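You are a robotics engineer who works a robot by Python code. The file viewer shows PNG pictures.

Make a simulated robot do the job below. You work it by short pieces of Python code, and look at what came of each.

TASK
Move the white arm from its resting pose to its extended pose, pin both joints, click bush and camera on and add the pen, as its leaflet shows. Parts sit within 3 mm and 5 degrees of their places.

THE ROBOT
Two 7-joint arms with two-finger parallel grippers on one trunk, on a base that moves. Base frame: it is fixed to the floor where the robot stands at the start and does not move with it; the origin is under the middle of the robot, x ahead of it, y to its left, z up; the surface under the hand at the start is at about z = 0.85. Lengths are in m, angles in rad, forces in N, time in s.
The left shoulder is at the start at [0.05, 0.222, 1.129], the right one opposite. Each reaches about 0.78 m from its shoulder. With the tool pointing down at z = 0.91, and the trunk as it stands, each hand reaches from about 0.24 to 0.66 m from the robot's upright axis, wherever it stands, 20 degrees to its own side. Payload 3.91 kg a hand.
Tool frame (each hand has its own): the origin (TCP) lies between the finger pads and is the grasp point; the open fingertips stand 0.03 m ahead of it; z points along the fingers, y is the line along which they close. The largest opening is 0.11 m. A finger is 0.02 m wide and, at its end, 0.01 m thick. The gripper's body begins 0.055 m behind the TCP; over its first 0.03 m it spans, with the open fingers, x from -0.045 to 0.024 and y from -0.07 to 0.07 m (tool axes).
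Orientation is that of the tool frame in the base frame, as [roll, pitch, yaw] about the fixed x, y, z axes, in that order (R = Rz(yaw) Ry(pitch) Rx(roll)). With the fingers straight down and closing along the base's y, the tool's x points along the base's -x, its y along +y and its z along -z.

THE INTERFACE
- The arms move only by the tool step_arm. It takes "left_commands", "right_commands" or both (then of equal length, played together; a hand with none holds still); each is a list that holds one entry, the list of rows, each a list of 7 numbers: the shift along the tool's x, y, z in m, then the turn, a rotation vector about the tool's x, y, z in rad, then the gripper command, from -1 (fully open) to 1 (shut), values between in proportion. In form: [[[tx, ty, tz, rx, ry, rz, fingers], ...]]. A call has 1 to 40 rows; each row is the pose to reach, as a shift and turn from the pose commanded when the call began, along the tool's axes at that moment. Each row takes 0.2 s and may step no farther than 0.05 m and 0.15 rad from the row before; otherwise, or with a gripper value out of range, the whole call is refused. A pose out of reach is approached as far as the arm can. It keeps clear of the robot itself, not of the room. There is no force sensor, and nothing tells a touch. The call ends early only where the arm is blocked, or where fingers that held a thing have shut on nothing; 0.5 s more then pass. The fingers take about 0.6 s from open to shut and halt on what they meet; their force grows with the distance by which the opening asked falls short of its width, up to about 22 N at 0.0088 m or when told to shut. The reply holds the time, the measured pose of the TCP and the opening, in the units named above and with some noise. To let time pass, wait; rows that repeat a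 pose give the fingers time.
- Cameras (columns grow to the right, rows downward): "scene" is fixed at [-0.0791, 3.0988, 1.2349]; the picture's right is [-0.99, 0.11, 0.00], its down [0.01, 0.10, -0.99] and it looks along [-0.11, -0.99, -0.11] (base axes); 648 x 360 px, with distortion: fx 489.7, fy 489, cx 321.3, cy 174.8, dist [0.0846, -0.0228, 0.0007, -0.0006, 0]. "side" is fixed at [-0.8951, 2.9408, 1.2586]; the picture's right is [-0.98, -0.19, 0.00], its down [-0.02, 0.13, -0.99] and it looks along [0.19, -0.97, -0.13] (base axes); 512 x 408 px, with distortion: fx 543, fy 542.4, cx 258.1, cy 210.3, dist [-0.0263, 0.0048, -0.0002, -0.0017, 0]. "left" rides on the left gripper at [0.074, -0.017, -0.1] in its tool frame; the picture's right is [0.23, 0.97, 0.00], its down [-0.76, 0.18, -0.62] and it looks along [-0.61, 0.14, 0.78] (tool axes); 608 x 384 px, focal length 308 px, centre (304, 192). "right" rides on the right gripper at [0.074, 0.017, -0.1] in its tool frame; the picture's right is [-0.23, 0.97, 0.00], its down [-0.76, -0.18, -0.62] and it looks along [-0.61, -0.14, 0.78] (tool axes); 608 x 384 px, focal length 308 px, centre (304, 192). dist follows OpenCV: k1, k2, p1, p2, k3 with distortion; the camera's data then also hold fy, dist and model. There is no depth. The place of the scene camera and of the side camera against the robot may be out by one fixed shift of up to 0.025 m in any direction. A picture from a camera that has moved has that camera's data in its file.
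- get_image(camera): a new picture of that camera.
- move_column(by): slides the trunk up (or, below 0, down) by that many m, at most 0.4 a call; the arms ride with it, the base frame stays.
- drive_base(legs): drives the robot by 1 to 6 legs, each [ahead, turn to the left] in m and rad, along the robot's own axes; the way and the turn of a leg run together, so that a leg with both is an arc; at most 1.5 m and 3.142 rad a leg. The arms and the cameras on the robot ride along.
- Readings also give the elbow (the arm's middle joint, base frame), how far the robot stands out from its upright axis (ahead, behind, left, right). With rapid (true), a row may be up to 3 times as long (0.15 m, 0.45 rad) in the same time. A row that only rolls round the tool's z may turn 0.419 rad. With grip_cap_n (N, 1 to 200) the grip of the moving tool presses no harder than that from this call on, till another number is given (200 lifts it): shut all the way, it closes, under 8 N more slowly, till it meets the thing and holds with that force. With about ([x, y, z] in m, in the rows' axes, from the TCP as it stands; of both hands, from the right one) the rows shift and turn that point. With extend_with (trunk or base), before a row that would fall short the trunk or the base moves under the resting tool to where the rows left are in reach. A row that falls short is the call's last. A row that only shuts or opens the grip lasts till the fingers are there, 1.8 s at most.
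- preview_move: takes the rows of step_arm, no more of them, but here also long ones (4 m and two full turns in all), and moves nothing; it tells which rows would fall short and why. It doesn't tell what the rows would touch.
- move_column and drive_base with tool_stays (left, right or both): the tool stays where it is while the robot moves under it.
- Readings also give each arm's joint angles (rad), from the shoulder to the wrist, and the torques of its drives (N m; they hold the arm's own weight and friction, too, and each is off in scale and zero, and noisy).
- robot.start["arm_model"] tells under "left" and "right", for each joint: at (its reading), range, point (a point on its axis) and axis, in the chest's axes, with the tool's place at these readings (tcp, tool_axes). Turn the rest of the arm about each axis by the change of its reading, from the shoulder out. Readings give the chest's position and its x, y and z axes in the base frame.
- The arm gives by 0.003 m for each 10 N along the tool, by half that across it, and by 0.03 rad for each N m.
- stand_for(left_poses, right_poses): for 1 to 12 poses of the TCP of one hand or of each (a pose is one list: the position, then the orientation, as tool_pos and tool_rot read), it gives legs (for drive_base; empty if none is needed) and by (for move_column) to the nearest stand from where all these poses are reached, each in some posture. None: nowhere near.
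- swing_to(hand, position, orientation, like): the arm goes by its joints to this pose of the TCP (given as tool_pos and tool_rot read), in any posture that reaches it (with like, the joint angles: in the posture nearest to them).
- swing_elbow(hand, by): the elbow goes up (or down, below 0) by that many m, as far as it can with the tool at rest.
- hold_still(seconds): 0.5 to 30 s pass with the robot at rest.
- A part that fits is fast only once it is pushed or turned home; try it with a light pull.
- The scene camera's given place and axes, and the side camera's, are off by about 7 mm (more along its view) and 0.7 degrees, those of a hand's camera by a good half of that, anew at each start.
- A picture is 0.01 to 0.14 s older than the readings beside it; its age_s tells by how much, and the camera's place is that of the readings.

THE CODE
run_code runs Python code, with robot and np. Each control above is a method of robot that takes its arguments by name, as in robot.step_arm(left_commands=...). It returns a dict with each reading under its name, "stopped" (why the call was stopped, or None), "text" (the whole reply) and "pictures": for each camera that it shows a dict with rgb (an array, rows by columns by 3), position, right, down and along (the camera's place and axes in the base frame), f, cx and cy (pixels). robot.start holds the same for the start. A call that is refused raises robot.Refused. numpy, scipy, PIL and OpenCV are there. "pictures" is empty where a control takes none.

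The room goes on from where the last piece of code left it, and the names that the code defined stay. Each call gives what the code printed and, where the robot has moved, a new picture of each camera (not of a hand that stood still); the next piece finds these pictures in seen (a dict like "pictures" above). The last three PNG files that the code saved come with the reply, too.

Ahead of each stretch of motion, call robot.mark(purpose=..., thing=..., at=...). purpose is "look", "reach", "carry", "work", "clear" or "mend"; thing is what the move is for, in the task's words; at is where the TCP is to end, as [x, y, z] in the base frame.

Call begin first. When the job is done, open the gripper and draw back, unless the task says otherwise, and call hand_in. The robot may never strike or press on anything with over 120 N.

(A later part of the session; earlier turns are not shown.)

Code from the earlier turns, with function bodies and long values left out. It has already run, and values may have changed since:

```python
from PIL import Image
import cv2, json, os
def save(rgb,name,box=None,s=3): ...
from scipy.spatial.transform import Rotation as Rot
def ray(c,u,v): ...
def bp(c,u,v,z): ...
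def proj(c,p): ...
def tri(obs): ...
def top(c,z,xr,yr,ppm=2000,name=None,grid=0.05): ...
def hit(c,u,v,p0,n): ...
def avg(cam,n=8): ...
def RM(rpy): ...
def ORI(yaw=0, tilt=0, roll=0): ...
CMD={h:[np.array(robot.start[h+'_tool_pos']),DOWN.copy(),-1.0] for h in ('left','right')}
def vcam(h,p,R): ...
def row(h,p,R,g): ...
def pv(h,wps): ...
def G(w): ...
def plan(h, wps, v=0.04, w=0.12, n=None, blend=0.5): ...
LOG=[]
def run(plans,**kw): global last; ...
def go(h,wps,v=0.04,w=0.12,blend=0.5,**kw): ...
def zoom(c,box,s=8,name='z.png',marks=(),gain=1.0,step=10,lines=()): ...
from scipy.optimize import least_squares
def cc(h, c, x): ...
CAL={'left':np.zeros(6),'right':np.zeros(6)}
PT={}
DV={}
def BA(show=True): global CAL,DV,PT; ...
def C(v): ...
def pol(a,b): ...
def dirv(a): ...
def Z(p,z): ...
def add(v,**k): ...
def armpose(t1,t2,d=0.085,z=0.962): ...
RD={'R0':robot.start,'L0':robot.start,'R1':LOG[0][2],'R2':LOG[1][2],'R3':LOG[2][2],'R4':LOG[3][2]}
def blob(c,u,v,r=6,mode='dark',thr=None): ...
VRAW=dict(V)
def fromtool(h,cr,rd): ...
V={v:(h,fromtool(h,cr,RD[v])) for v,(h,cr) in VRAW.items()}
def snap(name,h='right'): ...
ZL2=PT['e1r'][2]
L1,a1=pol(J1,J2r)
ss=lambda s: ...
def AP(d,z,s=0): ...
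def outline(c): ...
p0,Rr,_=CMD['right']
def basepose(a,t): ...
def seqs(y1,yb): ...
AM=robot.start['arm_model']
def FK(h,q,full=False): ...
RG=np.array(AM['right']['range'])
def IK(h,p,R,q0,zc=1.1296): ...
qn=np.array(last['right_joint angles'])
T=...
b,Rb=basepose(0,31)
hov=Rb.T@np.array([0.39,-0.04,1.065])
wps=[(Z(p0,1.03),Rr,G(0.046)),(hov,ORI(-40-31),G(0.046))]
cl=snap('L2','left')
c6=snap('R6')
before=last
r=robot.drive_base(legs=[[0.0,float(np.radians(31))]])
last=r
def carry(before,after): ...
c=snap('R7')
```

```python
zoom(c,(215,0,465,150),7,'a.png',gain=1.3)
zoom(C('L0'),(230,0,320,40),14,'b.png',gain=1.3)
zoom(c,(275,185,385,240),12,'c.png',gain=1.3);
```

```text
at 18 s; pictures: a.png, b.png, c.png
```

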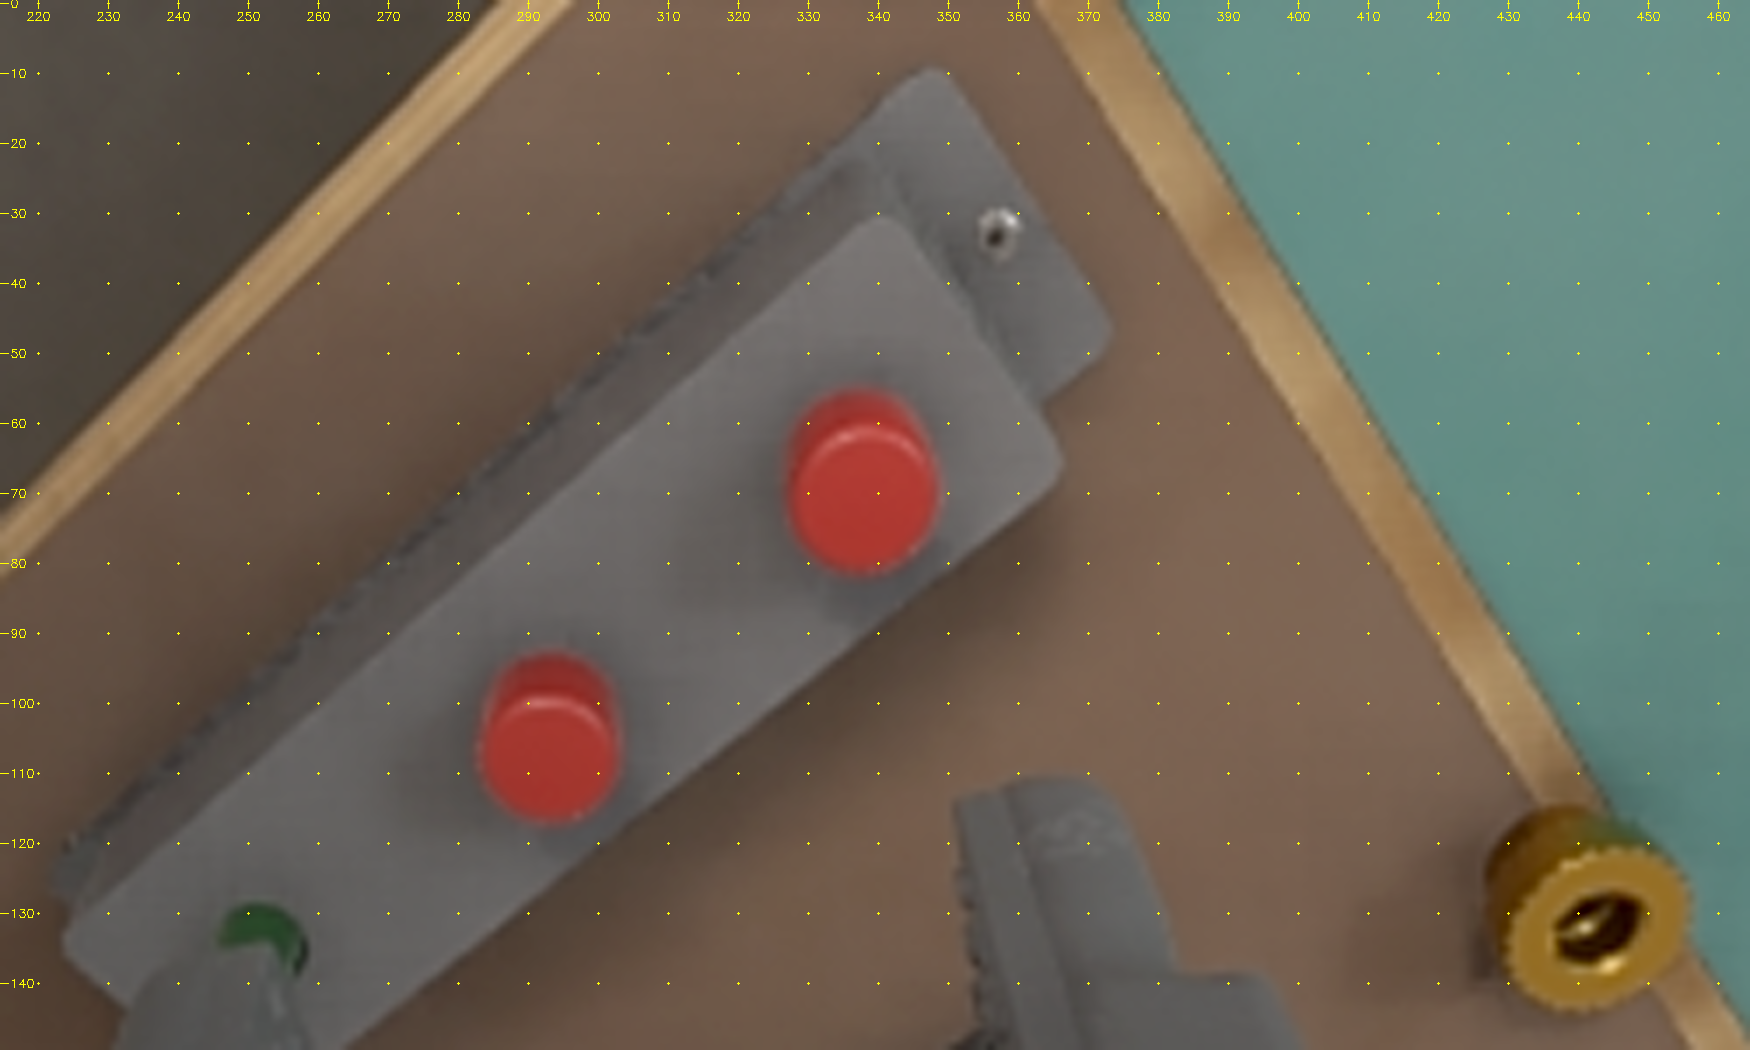

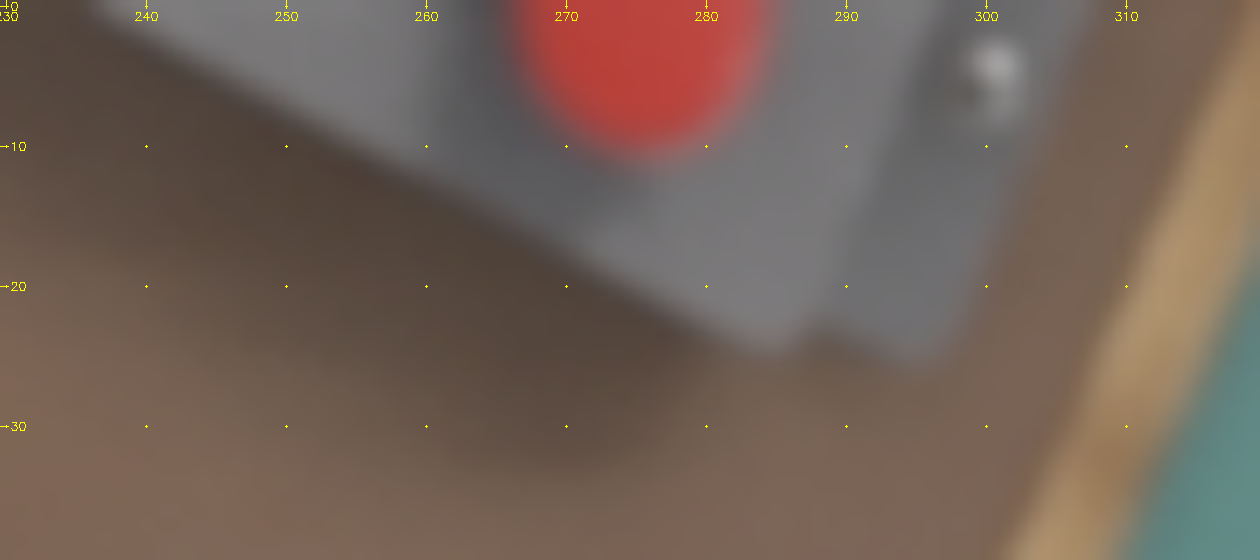

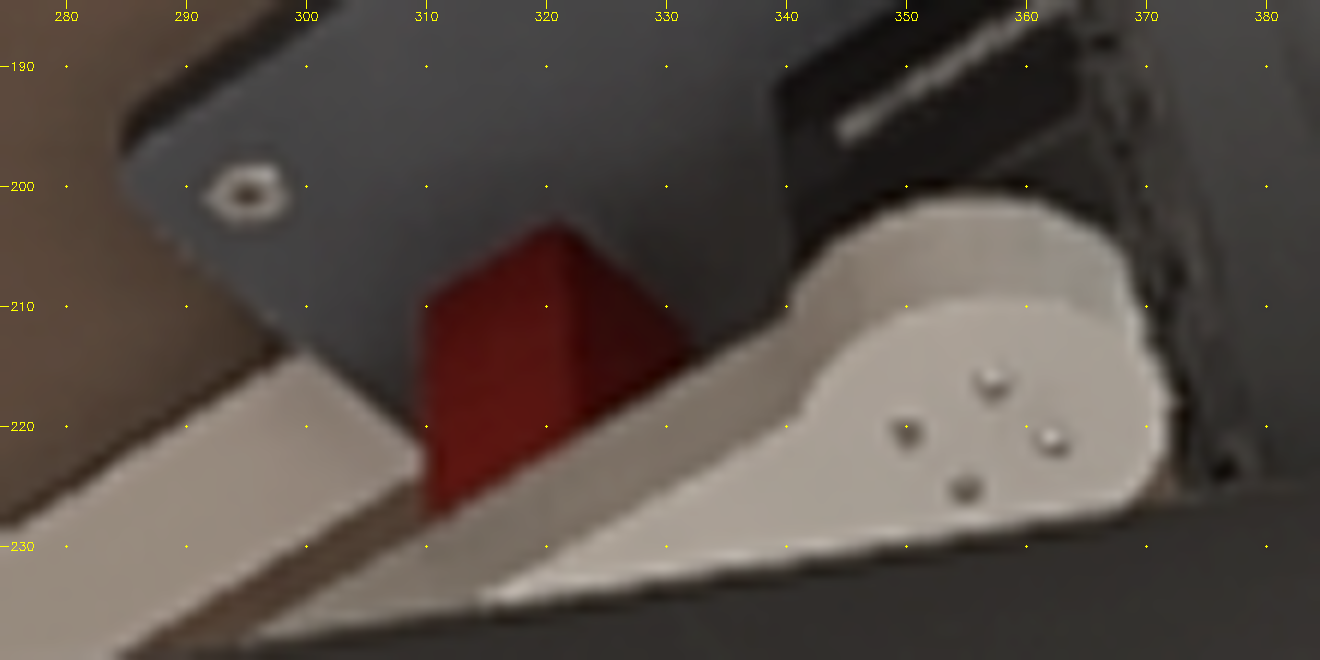

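```python
add('R7',sc2=(295.1,200.6),J1=(356.1,220.8),bush=(442.8,132.2),pin1=(338,70.9),rs=(357,33.1),rc=(366.8,66.2),rd=(223,134))
add('L0',pin1=(275.2,0.8),rs=(300,5.8),rc=(285.5,25.5))
add('R0',rd=(583,89))
add('R6',sc2=(512.4,23.3),tX=(430.3,187.0),H1=(599.2,35.8),H2=(537.9,172.2))
add('L2',H1=(120.3,77.5),sc2=(130.9,30.9),sc1=(223.4,72.6),sc3=(208.3,120.4))
BA(show=['J1','sc2','bush','pin1','rs','rc','rd','H1','B1','tg'])
c=C('R7');zp=PT['pin1'][2]
pin2=bp(c,293,108,zp);penh=bp(c,252,134.7,PT['rc'][2]);print(pin2,penh,pol(PT['pin1'],pin2),pol(pin2,penh))
print('head dia',np.linalg.norm(bp(c,327.3,70.9,zp)-bp(c,348.7,70.9,zp)))
o,d=ray(C('R1'),582,7);t=((penh-o)[:2]@d[:2])/(d[:2]@d[:2]);print('pen top',o+t*d)
def circ(p,r,n=40): return np.array([np.array(p)+r*dirv(a) for a in np.linspace(0,360,n)])
zoom(c,(270,45,360,125),14,'a.png',gain=1.3,lines=[proj(c,circ(Z(p,z),0.008)) for p in (PT['pin1'],pin2) for z in (zp,PT['rc'][2])]);
ct=cc('right',vcam('right',np.zeros(3),np.eye(3)),CAL['right'])
print('rail corners',bp(ct,78,272,-0.055),bp(ct,540,201,-0.055), hit(ct,29,347,[0.024,0,0],np.array([1,0,0])),hit(ct,605,283,[0.024,0,0],np.array([1,0,0])))
S1=avg('scene');D1=avg('side')
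im=np.hstack([cv2.resize(S1['rgb'][80:180,155:215],None,fx=10,fy=10,interpolation=cv2.INTER_CUBIC),cv2.resize(D1['rgb'][115:215,110:170],None,fx=10,fy=10,interpolation=cv2.INTER_CUBIC)]);Image.fromarray(im).save('b.png')
```

```text
cost 16.5 n 96 {'left': array([-0.9, -1.2,  0.4, -0.8,  2.5, -5. ]), 'right': array([ 0.9,  1.9, -1.3, -1.4, -2.3, -2.7])} [0.0095 0.03  ]
J1 [ 0.5436 -0.1424  0.909 ] [('R1', 0.1, -0.3), ('L0', 0.3, -0.1), ('R3', -0.1, 0.2), ('R4', -0.0, 0.0), ('R7', -0.2, 0.2)]
bush [ 0.555  -0.0145  0.872 ] [('R1', 0.0, -0.1), ('L0', -0.1, 0.2), ('R7', -0.0, -0.0)]
sc2 [ 0.4934 -0.1951  0.8594] [('R1', 0.1, 0.0), ('L0', 0.1, -0.1), ('R7', 0.0, -0.0), ('R6', 0.0, 0.1), ('L2', 0.0, -0.0)]
B1 [ 0.5332 -0.1908  0.8928] [('R3', 0.1, -0.2), ('L0', -0.2, 0.5), ('R4', -0.0, -0.1)]
tg [ 0.4615 -0.5226  0.868 ] [('R3', 0.0, -0.0), ('R1', -0.0, 0.1)]
pin1 [ 0.4152 -0.0274  0.9082] [('R7', 0.1, -0.0), ('L0', -0.1, -0.1)]
rs [ 4.197e-01 -8.000e-04  8.610e-01] [('R7', 0.1, -0.0), ('L0', -0.1, -0.1)]
rc [ 0.4391 -0.0131  0.885 ] [('R7', 0.2, -0.0), ('L0', -0.2, -0.2)]
rd [ 0.3696 -0.1499  0.8848] [('R7', -0.2, -0.3), ('R0', -0.0, 0.2)]
H1 [ 0.5335 -0.1908  0.908 ] [('R6', 0.1, 0.1), ('L2', 0.1, -0.1)]
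[ 0.40472602 -0.07547451  0.90820463] [ 0.39378538 -0.13271789  0.88497107] (np.float64(0.0492), np.float64(-102.26)) (np.float64(0.0583), np.float64(-100.82))
head dia 0.0174528852853148
pen top [ 0.3893436  -0.13024609  0.99613955]
rail corners [ 0.0238522  -0.05228452 -0.055     ] [ 0.02342059  0.05336004 -0.055     ] [ 0.024      -0.05121764 -0.07342775] [ 0.024       0.05166747 -0.0742013 ]
at 18 s; pictures: a.png, b.png
```

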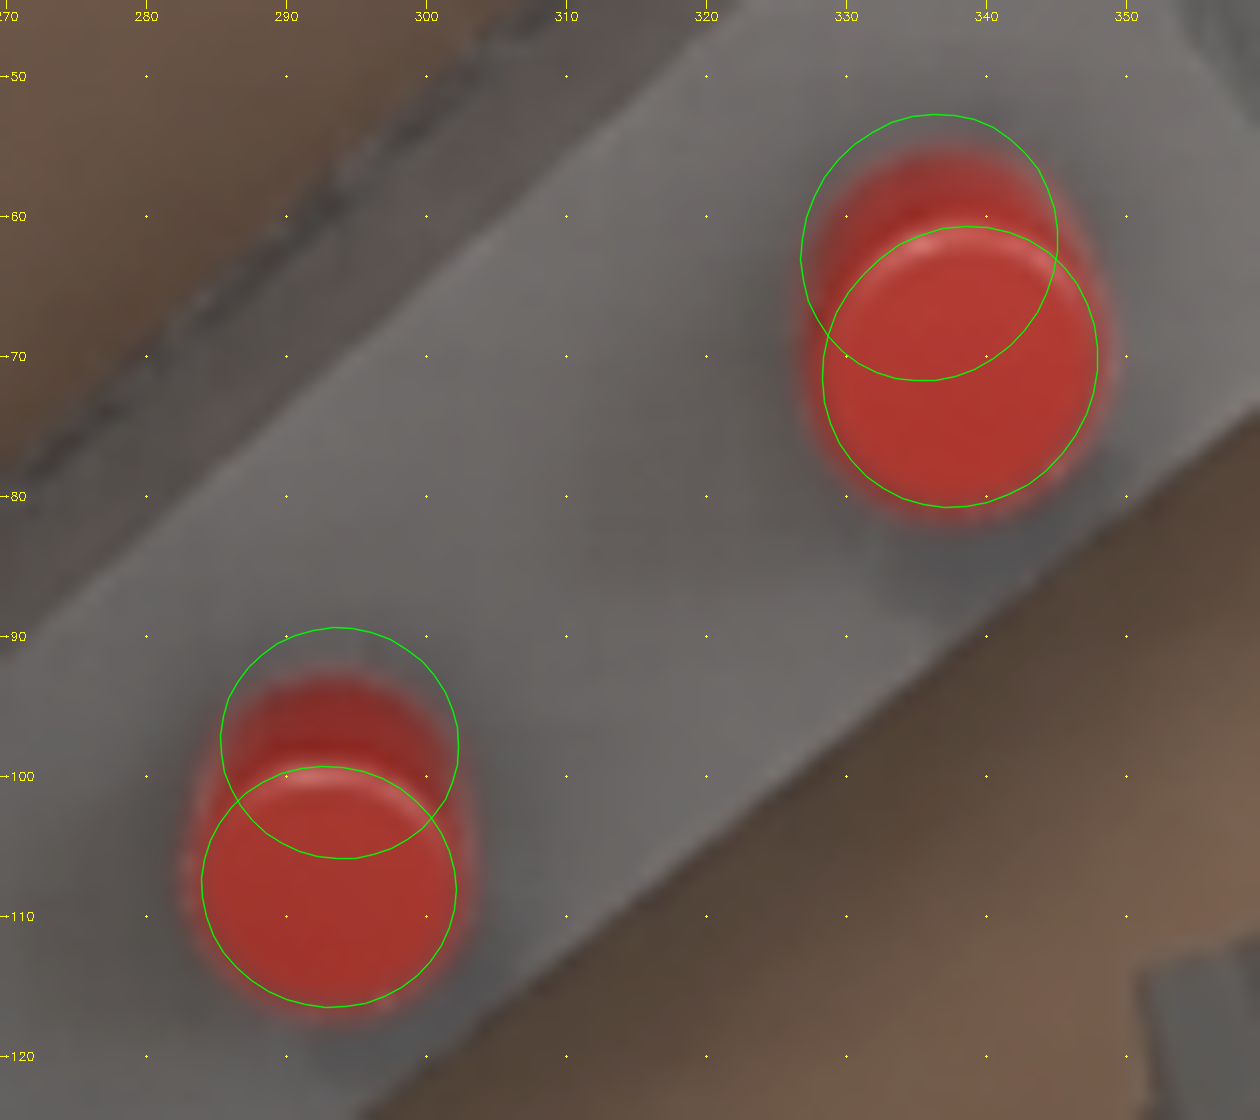

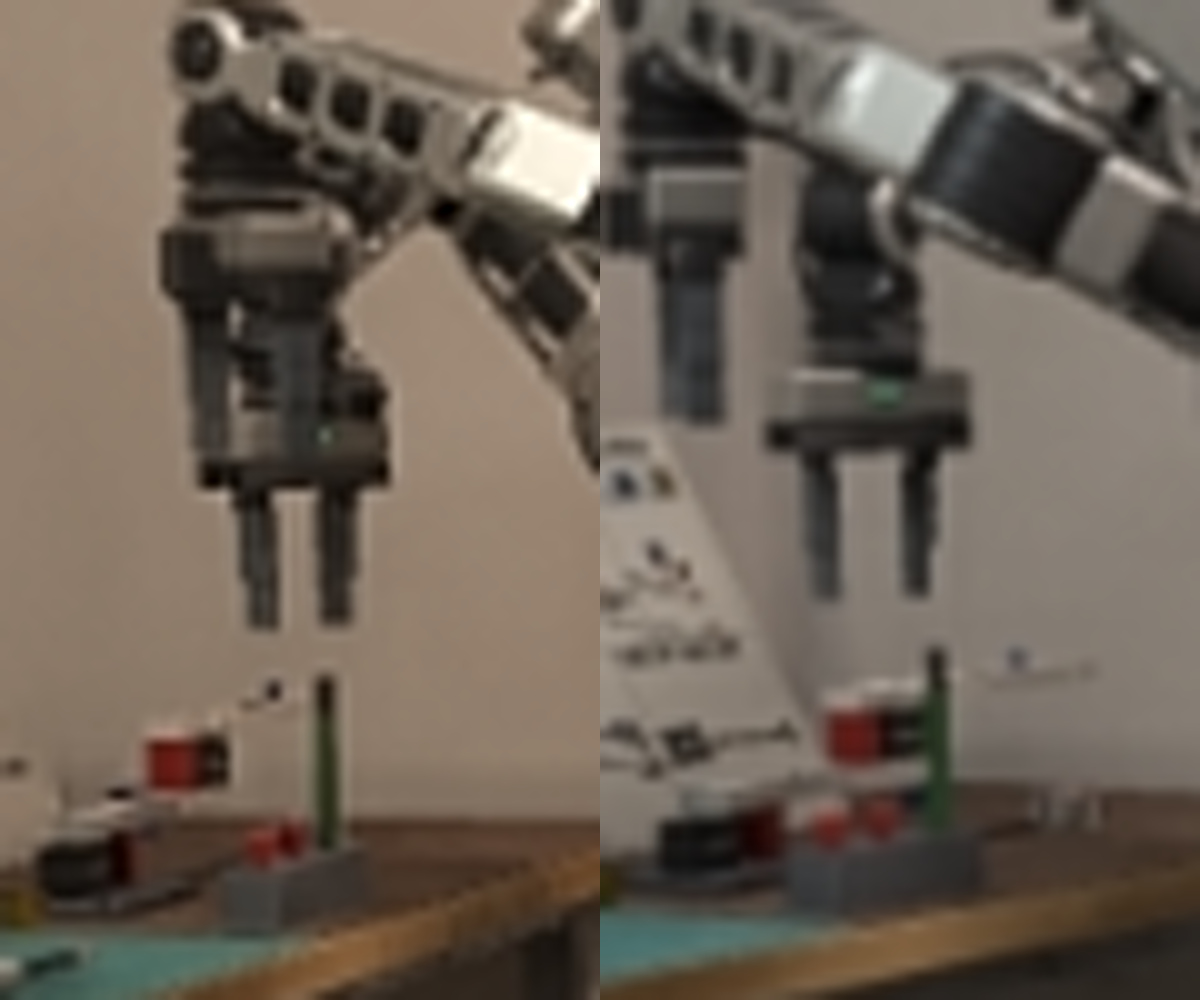

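```python
CMD['right'][0]=np.array(last['right_tool_pos']);CMD['right'][1]=RM(last['right_tool_rot'])
pin1=PT['pin1']
wps=[(Z(pin1,0.99),ORI(-22),G(0.036)),(Z(pin1,0.95),ORI(-20),G(0.036),0.025)]
r=pv('right',wps+[(Z(pin1,0.92),ORI(-20),0),(Z(pin1,1.0),ORI(-20),0),(Z(PT['H1'],1.0),ORI(-20),0),(Z(PT['H1'],0.94),ORI(-20),0),(Z(pin2,1.04),ORI(45),0),(Z(pin2,0.92),ORI(45),0),(Z(pin2,1.04),ORI(45),0),(AP(0.147,1.04),ORI(0),0),(AP(0.147,0.99),ORI(0),0),(Z(PT['bush'],1.0),ORI(0),0),(Z(PT['bush'],0.888),ORI(0),0)])
robot.mark(purpose='reach',thing='pin',at=Z(pin1,0.92).tolist())
r=go('right',wps)
c=snap('R8')
zoom(c,(130,0,560,250),4,'a.png',gain=1.3,step=20,lines=[proj(c,circ(Z(p,zp),0.00875)) for p in (pin1,pin2)],marks=[proj(c,PT[x]) for x in ('rs','rc','sc1','bush')]);
```

```text
every row is in reach
right rows 6 pos [ 0.4126 -0.0257  0.9505] err mm [-2.6  1.7  0.5] rot err deg [-0.11  0.29 -0.26] w 0.0381 elbow [0.3848, -0.2734, 1.2897] 
  q [-0.627, 2.321, 0.485, 2.239, 1.918, -1.011, 1.878] tq [7.52, 3.93, 3.58, -2.19, -0.11, 0.05, 0.05]
stopped None t 19.1 base [-0.0003, 0.0001, 0.547] chest [-0.0004, 0.0002, 1.1282]
at 19 s; pictures: scene, right, side, a.png
```

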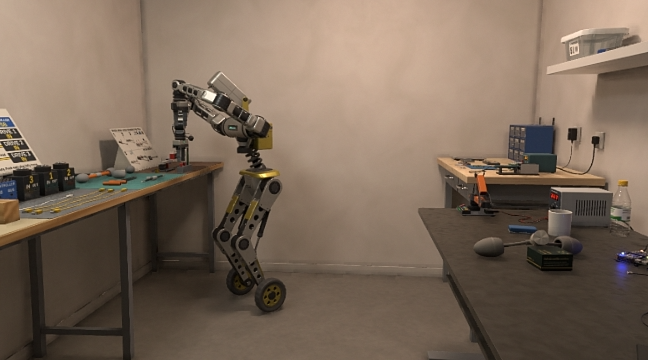

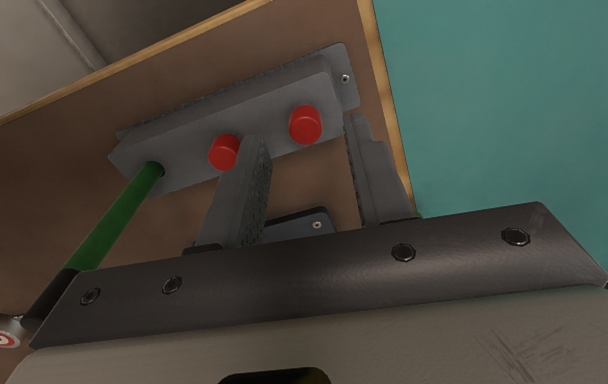

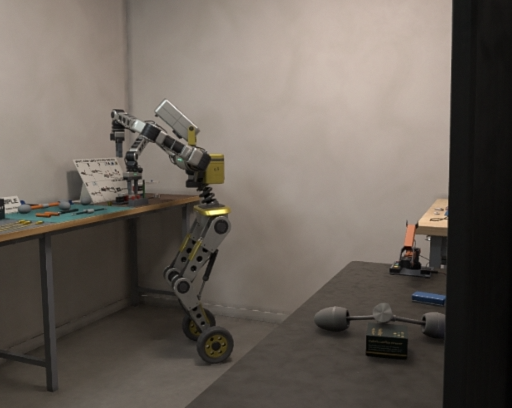

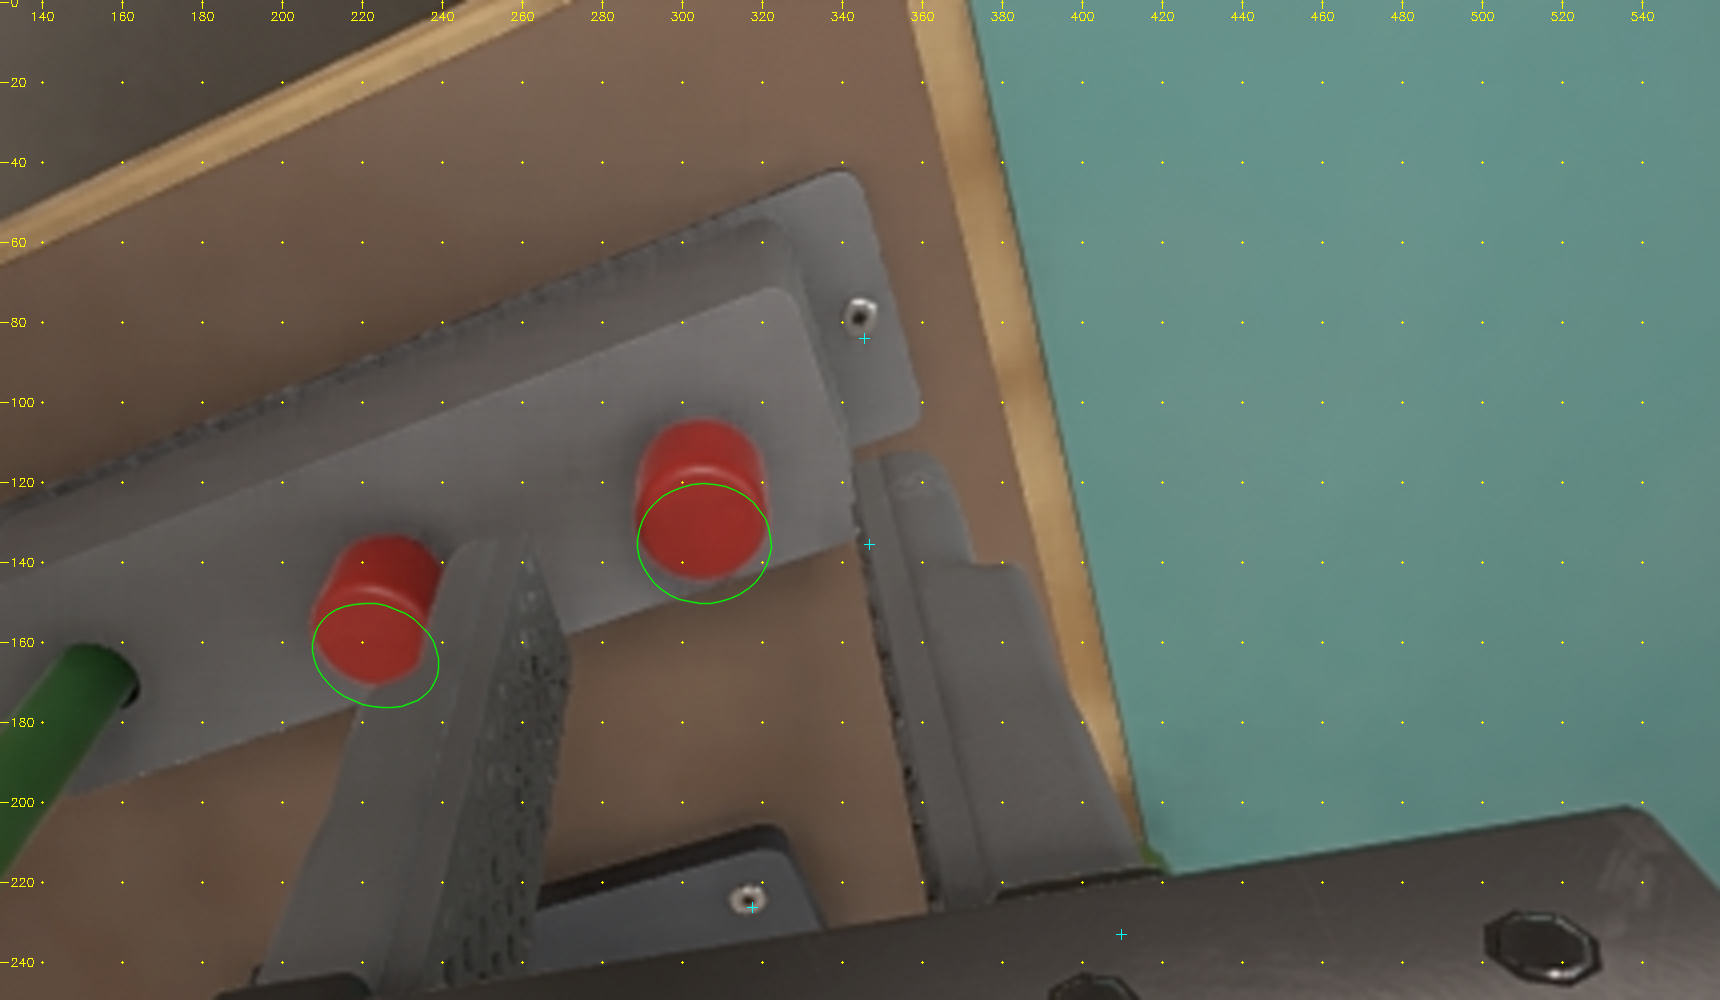

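```python
def chk(v):
    h,cr=VRAW[v];p=np.array(RD[v][h+'_tool_pos']);R=RM(RD[v][h+'_tool_rot']);print(v,(R.T@(cr['position']-p)).round(4),(R.T@cr['along']).round(4),(R.T@cr['right']).round(4))
for v in ('R5','R6','R7','R8'): chk(v)
r2=robot.preview_move(right_commands=[[[0,0,0,0,0,0,CMD['right'][2]]]]);print({k:v for k,v in r2.items() if k!='pictures'})
add('R8',pin1=(305,130),pin2=(222.7,158.2),rs=(344.6,78.4),sc1=(316.5,224.4))
add('R7',pin2=(293,108))
BA(show=['pin1','pin2','rs','sc1','rc','rd']);print({v:(DV[v]*1e3).round(1) for v in DV})
```

```text
R5 [ 0.0722  0.0177 -0.0997] [-0.6096 -0.1416  0.78  ] [-2.258e-01  9.742e-01  4.000e-04]
R6 [ 0.0708  0.0172 -0.1016] [-0.6075 -0.144   0.7812] [-0.2268  0.9739  0.003 ]
R7 [ 0.0728  0.0166 -0.1005] [-0.6047 -0.1432  0.7835] [-0.2274  0.9738  0.0023]
R8 [ 0.0715  0.0165 -0.1   ] [-0.6081 -0.1405  0.7814] [-0.2269  0.974  -0.0015]
{'stopped': None, 'text': 'every row is in reach', 'every row is in reach': ''}
cost 26.5 n 103 {'left': array([-1.1, -0.9,  0.6,  1.3,  3.7, -5.7]), 'right': array([ 0.9,  2. , -1.4, -1.4, -2.2, -5.4])} [0.0095 0.03  ]
sc1 [ 0.5177 -0.0821  0.8578] [('R1', -0.1, -0.2), ('L0', -0.1, -0.0), ('R0', 0.1, -0.0), ('R3', 0.1, 0.1), ('R4', -0.1, -0.2), ('L2', -0.1, 0.0), ('R8', 0.2, 0.1)]
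pin1 [ 0.4157 -0.0279  0.9026] [('R7', 0.1, -0.4), ('L0', -0.2, 0.0), ('R8', -0.1, 0.1)]
rs [ 0.4206 -0.0009  0.8514] [('R7', -0.0, -0.6), ('L0', -0.3, 0.1), ('R8', -0.1, 0.2)]
rc [ 0.4393 -0.0132  0.8816] [('R7', 0.2, -0.0), ('L0', -0.2, -0.2)]
rd [ 0.3691 -0.1501  0.8845] [('R7', -0.1, -0.1), ('R0', -0.0, 0.1)]
pin2 [ 0.405  -0.0775  0.9024] [('R8', 0.2, 0.1), ('R7', -0.4, -0.1)]
{'R0': array([ 0.1, -0.2, -0. ,  0.5,  0.2,  0.2]), 'R1': array([ 0. ,  0. ,  0.1, -0. ,  0.1, -0.2]), 'R2': array([ 0.,  0.,  0.,  0., -0., -0.]), 'L0': array([-0.1, -0. ,  0.1,  0. , -0.1, -0.3]), 'R3': array([-0. ,  0.5, -0.1, -0.8, -0. , -0.2]), 'R4': array([-0. , -0.7,  0. ,  0.7, -0.1, -0.2]), 'R5': array([-0.,  0., -0.,  0.,  0., -0.]), 'L1': array([ 0., -0., -0.,  0.,  0.,  0.]), 'L2': array([ 0. , -0. ,  0. ,  0. ,  0.1,  0.1]), 'R6': array([-0. ,  0.3,  0.1, -0.7, -0.1,  0.3]), 'R7': array([-0.1, -0.5, -0.4,  1.1, -0.2,  0. ]), 'R8': array([ 0.2,  0.8,  0.1, -0.8,  0.4, -0. ])}
at 19 s; pictures: scene, side
```

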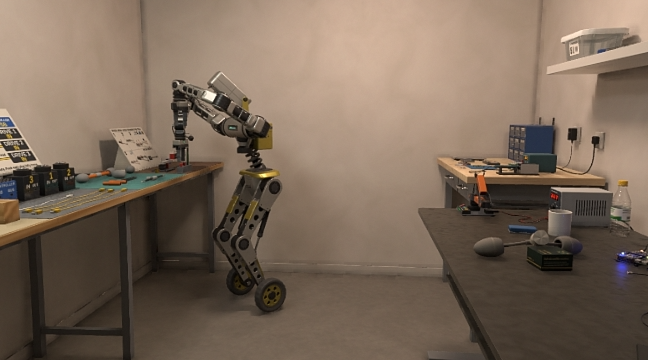

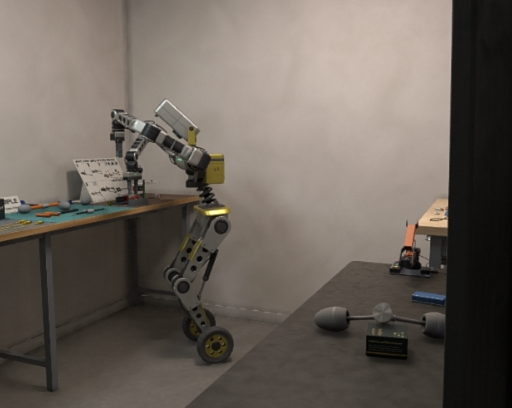

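```python
def mix(w):
    global V
    V={}
    for v,(h,cr) in VRAW.items():
        a=fromtool(h,cr,RD[v]);d=dict(a)
        for k in ('position','right','down','along'): d[k]=(1-w)*a[k]+w*cr[k]
        V[v]=(h,d)
for w_ in (1,0.6,0.3):
    mix(w_);print(w_);BA(show=['pin1','pin2','rs'])
```

```text
1
cost 34.5 n 103 {'left': array([-0.6, -0.9,  0.4,  1. ,  1.1, -5.6]), 'right': array([ 0.5,  1.8, -2. , -2.5, -3.4, -5. ])} [0.0096 0.03  ]
pin1 [ 0.4157 -0.028   0.9045] [('R7', 0.2, -0.3), ('L0', -0.1, 0.1), ('R8', -0.2, 0.1)]
rs [ 0.4205 -0.0012  0.8545] [('R7', 0.1, -0.3), ('L0', -0.1, 0.0), ('R8', -0.1, 0.1)]
pin2 [ 0.4054 -0.0777  0.9033] [('R8', 0.0, 0.0), ('R7', -0.0, -0.0)]
0.6
cost 23.1 n 103 {'left': array([-0.8, -0.9,  0.5,  1.3,  2.2, -5.7]), 'right': array([ 0.7,  1.8, -1.8, -2. , -3. , -5.5])} [0.0095 0.03  ]
pin1 [ 0.4157 -0.0279  0.9036] [('R7', 0.2, -0.3), ('L0', -0.1, 0.1), ('R8', -0.2, 0.1)]
rs [ 0.4205 -0.0011  0.8531] [('R7', 0.0, -0.4), ('L0', -0.1, 0.1), ('R8', -0.1, 0.2)]
pin2 [ 0.4053 -0.0777  0.9028] [('R8', 0.1, 0.0), ('R7', -0.1, -0.0)]
0.3
cost 21.6 n 103 {'left': array([-1. , -0.9,  0.6,  1.4,  3.1, -5.7]), 'right': array([ 0.8,  1.9, -1.6, -1.7, -2.6, -5.5])} [0.0095 0.03  ]
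pin1 [ 0.4157 -0.0279  0.903 ] [('R7', 0.1, -0.4), ('L0', -0.2, 0.0), ('R8', -0.1, 0.1)]
rs [ 0.4206 -0.001   0.8522] [('R7', 0.0, -0.5), ('L0', -0.2, 0.1), ('R8', -0.1, 0.2)]
pin2 [ 0.4052 -0.0776  0.9025] [('R8', 0.1, 0.1), ('R7', -0.3, -0.0)]
at 19 s; pictures: none, as the robot has not moved
```

```python
import inspect
def snap(name,h='right'):
    cr=avg(h);VRAW[name]=(h,cr);RD[name]={k:v for k,v in last.items() if k!='pictures'};mix(0.4);return C(name)
mix(0.4);BA(show=[])
def adj(dp=(0,0,0),dr=(0,0,0),h='right'):
    CMD[h][0]=CMD[h][0]+np.array(dp)/1e3;CMD[h][1]=Rot.from_rotvec(np.radians(dr)).as_matrix()@CMD[h][1]
adj((-2,1.8,0.5),(0,0.2,-0.1))
pin1=PT['pin1'];g=Z(pin1,0.919)
r=run({'right':plan('right',[(g,ORI(-20),G(0.03))],v=0.016)+[(g,ORI(-20),G(0.025)),(g,ORI(-20),1.0)]})
c=snap('R9');chk('R9')
ct=cc('right',vcam('right',np.zeros(3),np.eye(3)),CAL['right'])
zoom(c,(220,70,400,220),8,'a.png',gain=1.5,lines=[proj(c,circ(pin1,0.009)),proj(ct,circ([0,0,0.016],0.009))],marks=[proj(c,PT[x]) for x in ('rs',)]);
```

```text
cost 21.4 n 103 {'left': array([-0.9, -0.9,  0.5,  1.4,  2.8, -5.7]), 'right': array([ 0.7,  1.9, -1.6, -1.8, -2.7, -5.5])} [0.0095 0.03  ]
right rows 6 pos [ 0.4168 -0.0282  0.9176] err mm [ 1.1 -0.3 -1.4] rot err deg [-0.05 -0.23  0.26] w 0.0168 elbow [0.3968, -0.2624, 1.277] 
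  q [-0.712, 2.342, 0.445, 2.239, 1.812, -0.918, 1.922] tq [7.71, 3.86, 3.73, -1.67, -0.13, 0.0, 0.05]
stopped None t 21.3 base [-0.0003, 0.0001, 0.547] chest [-0.0004, 0.0002, 1.1282]
R9 [ 0.0747  0.0157 -0.1005] [-0.6055 -0.142   0.7831] [-2.275e-01  9.737e-01  6.000e-04]
at 21 s; pictures: scene, right, side, a.png
```

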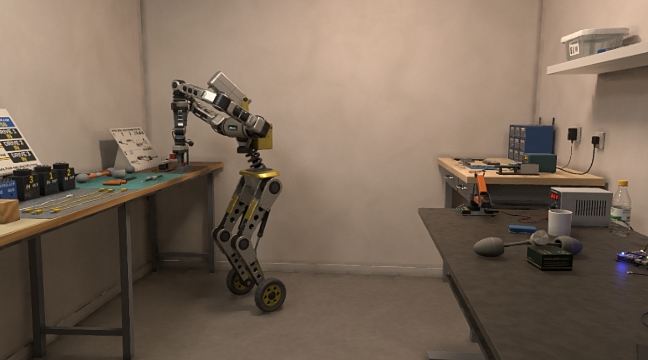

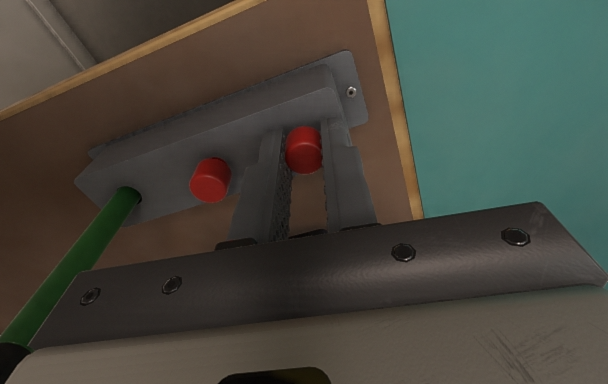

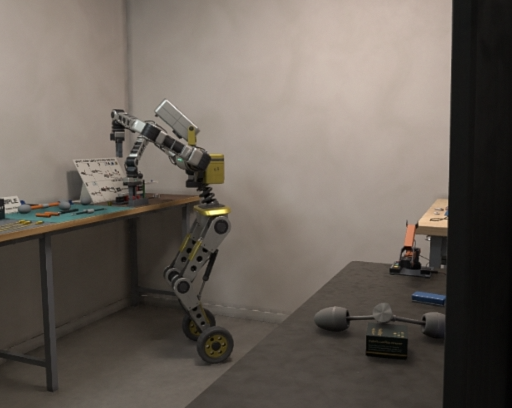

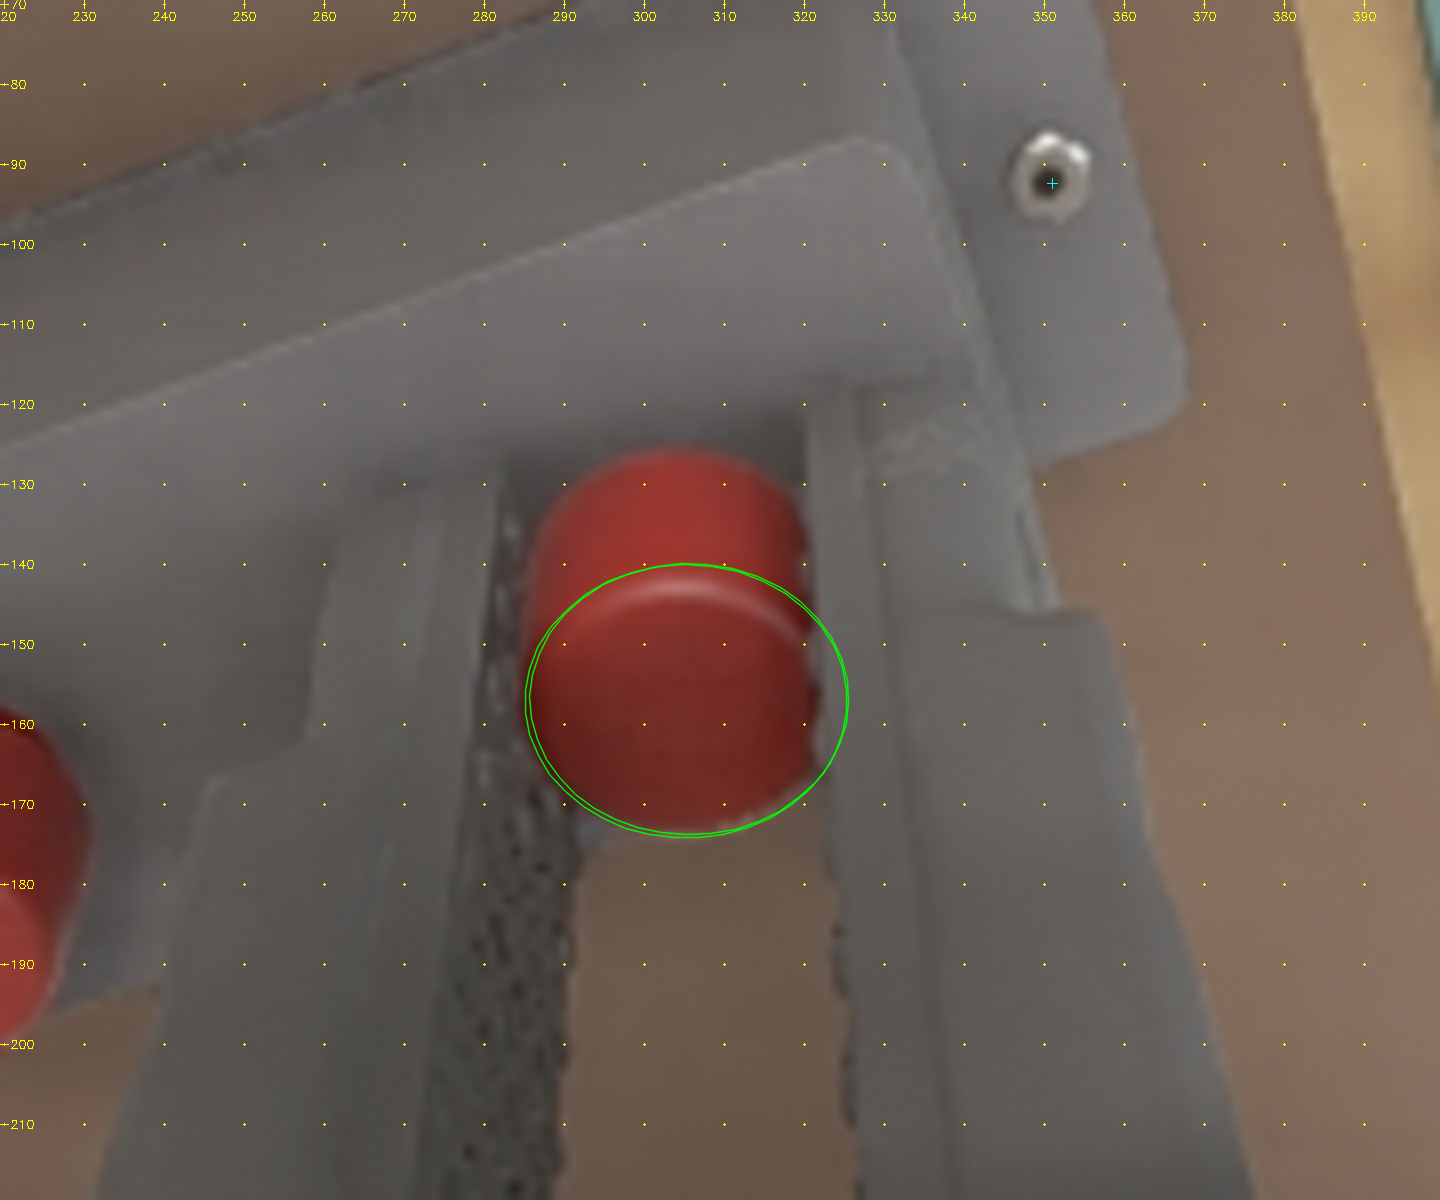

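```python
add('R9',rs=(350.7,92.1))
H1=PT['H1']
robot.mark(purpose='carry',thing='pin',at=Z(H1,0.942).tolist())
r=go('right',[(Z(g,0.975),ORI(-20),1,0.02),(Z(g,0.995)+[0.006,-0.008,0],ORI(-20),1),(Z(H1,1.0),ORI(-20),1),(Z(H1,0.985),ORI(-20),1,0.01)])
c=snap('R10');chk('R10')
zoom(c,(200,30,420,200),8,'a.png',gain=1.3,lines=[proj(c,circ(H1,0.0032)),proj(ct,circ([0,0,0.016],0.009))],marks=[proj(c,PT[x]) for x in ('J1',)]+[proj(ct,[0,0,z]) for z in (0.05,0.06,0.07)]);
```

```text
right rows 12 pos [ 0.5346 -0.1901  0.9843] err mm [ 1.2  0.9 -0.7] rot err deg [-0.05 -0.23  0.26] w 0.0168 elbow [0.3319, -0.3953, 1.1914] 
  q [-0.112, 1.778, 0.103, 1.876, 1.763, -1.496, 1.213] tq [6.06, 9.89, 5.52, -1.42, -0.16, -0.09, 0.03]
stopped None t 24.2 base [-0.0003, 0.0001, 0.547] chest [-0.0005, 0.0006, 1.1306]
R10 [ 0.0726  0.0146 -0.0999] [-0.6064 -0.1399  0.7827] [-0.2262  0.9741 -0.0011]
at 24 s; pictures: scene, right, side, a.png
```

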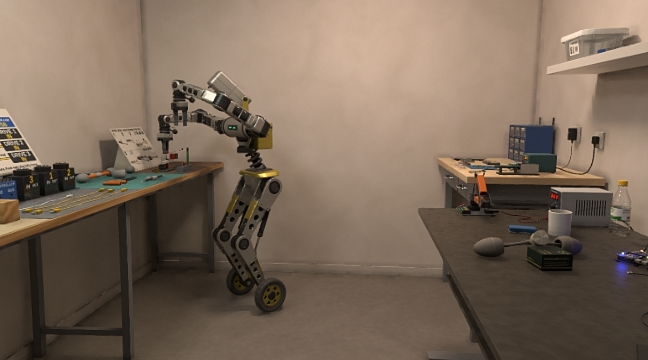

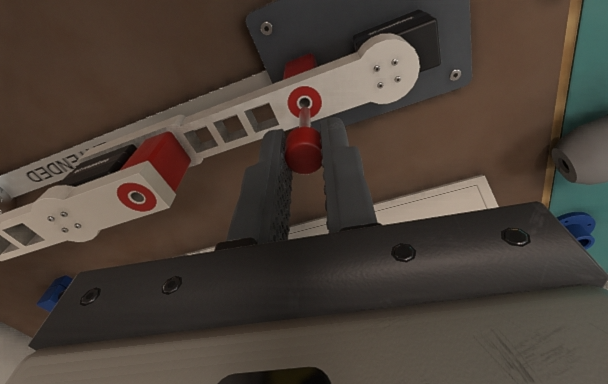

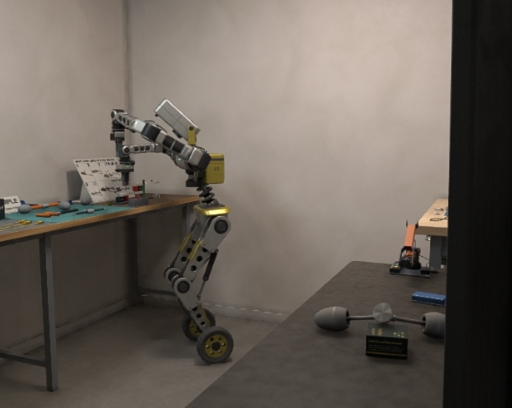

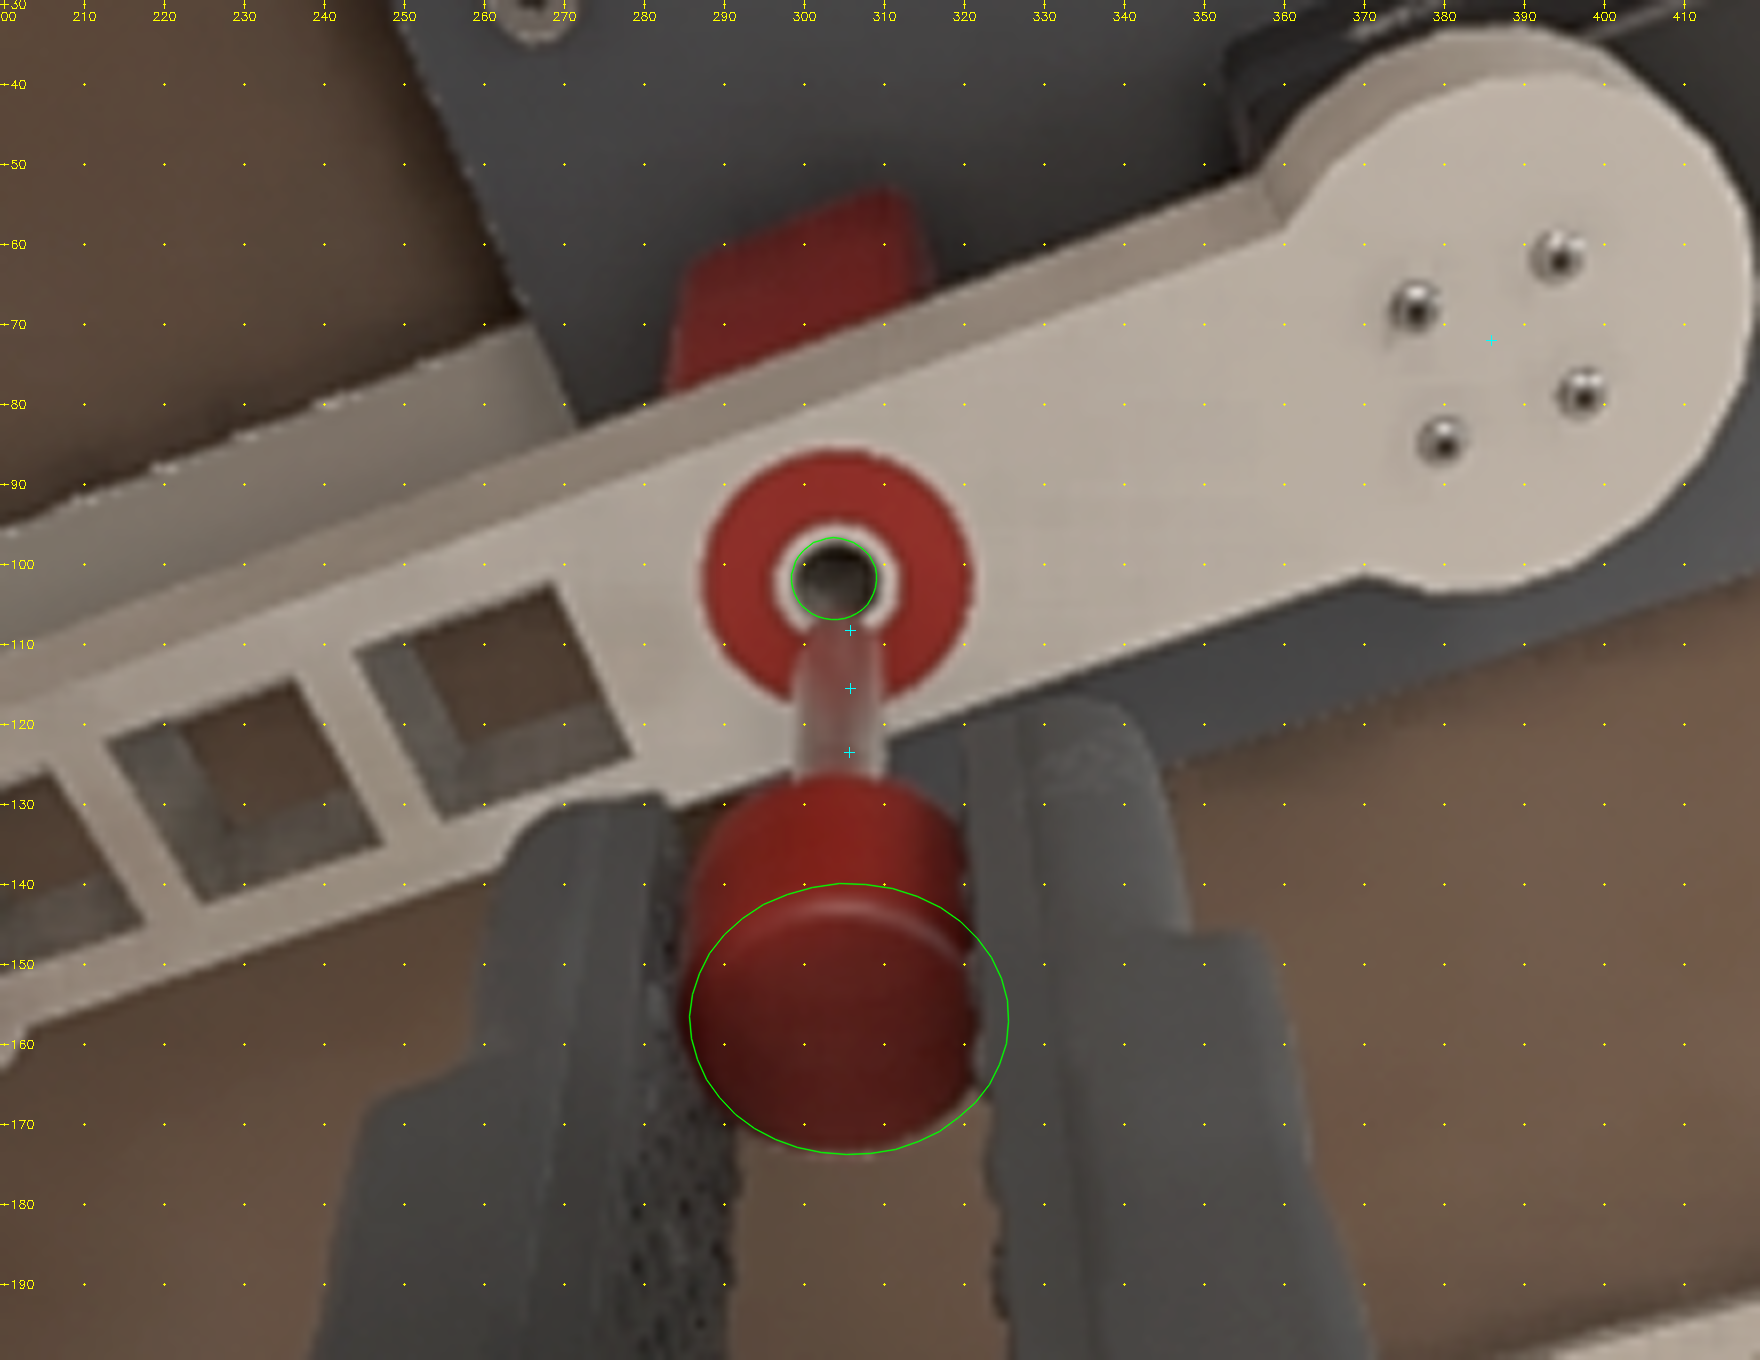

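```python
print(blob(c,266,29,3),blob(c,456,75,3),blob(c,136.5,197,12,'notred'))
add('R10',H1=(304.1,102.3),J1=(387.0,73.5),sc2=blob(c,266,29,3),sc3=blob(c,456,75,3),H2=blob(c,136.5,197,12,'notred'))
BA(show=['H1','H2','B1','J1','pin1','sc2','sc3','rd'])
def toolcam(): return cc('right',vcam('right',np.zeros(3),np.eye(3)),CAL['right'])
def toolpose(v):
    c=C(v);ct=toolcam();M=np.stack([c['right'],c['down'],c['along']],1);Mt=np.stack([ct['right'],ct['down'],ct['along']],1)
    R=M@Mt.T;return c['position']-R@ct['position'],R
p9,R9=toolpose('R9');p10,R10=toolpose('R10');ct=toolcam();c=C('R10')
head=R9.T@(PT['pin1']-p9);tip=R9.T@(PT['pin1']-[0,0,0.05]-p9);print(p9,p10,'head',head*1e3,'tip',tip*1e3,proj(ct,tip),'hole',R10.T@(PT['H1']-p10)*1e3, 'tip world - hole',(p10+R10@tip-PT['H1'])*1e3)
print(pol(PT['J1'],PT['H1']),pol(PT['J1'],PT['B1']),pol(PT['J1'],PT['H2']),pol(PT['J1'],PT['tg']))
zoom(c,(280,80,330,140),20,'a.png',gain=1.3,step=5)
zoom(c,(0,130,200,260),8,'b.png',gain=1.3);
```

```text
(np.float64(266.1), np.float64(28.05)) (np.float64(455.05), np.float64(74.7)) (np.float64(136.37), np.float64(197.02))
cost 23.9 n 114 {'left': array([-0.9, -1. ,  0.5,  0.7,  2.4, -5.9]), 'right': array([ 0.7,  1.8, -1.8, -2.5, -2.5, -5.5])} [0.0095 0.03  ]
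J1 [ 0.5437 -0.1423  0.9088] [('R1', 0.2, -0.2), ('L0', 0.6, -0.0), ('R3', -0.1, 0.2), ('R4', -0.0, 0.1), ('R7', -0.0, 0.2), ('R10', -0.3, -0.1)]
sc2 [ 0.4935 -0.1956  0.8592] [('R1', -0.0, 0.1), ('L0', 0.0, -0.1), ('R7', 0.1, 0.2), ('R6', -0.1, 0.1), ('L2', 0.0, 0.1), ('R10', 0.1, -0.1)]
sc3 [ 0.5918 -0.0986  0.8586] [('R1', -0.1, 0.2), ('L0', -0.1, -0.0), ('R3', -0.0, 0.1), ('L2', -0.0, 0.1), ('R10', 0.0, -0.2)]
B1 [ 0.5332 -0.1909  0.8928] [('R3', 0.0, -0.2), ('L0', -0.2, 0.5), ('R4', -0.0, -0.1)]
pin1 [ 0.4159 -0.028   0.9027] [('R7', 0.1, -0.3), ('L0', -0.2, 0.0), ('R8', -0.1, 0.1)]
rd [ 0.3692 -0.1505  0.8846] [('R7', -0.1, -0.2), ('R0', -0.0, 0.1)]
H1 [ 0.5331 -0.1909  0.9085] [('R6', 0.0, -0.1), ('L2', 0.0, -0.2), ('R10', -0.0, 0.1)]
H2 [ 0.5119 -0.2861  0.9574] [('R6', 0.0, 0.0), ('R10', 0.0, -0.0)]
[ 0.41637341 -0.02806519  0.91791761] [ 0.53442274 -0.19063567  0.98417169] head [ 0.52543928 -0.13164042 15.24949833] tip [ 0.71312108 -0.18283784 65.24911987] [305.27326047 110.60524805] hole [ 1.43296263 -0.76692795 75.67664812] tip world - hole [ 0.8347921   0.3050769  10.43085465]
(np.float64(0.0498), np.float64(-102.35)) (np.float64(0.0498), np.float64(-102.21)) (np.float64(0.1473), np.float64(-102.48)) (np.float64(0.3894), np.float64(-102.12))
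at 24 s; pictures: a.png, b.png
```

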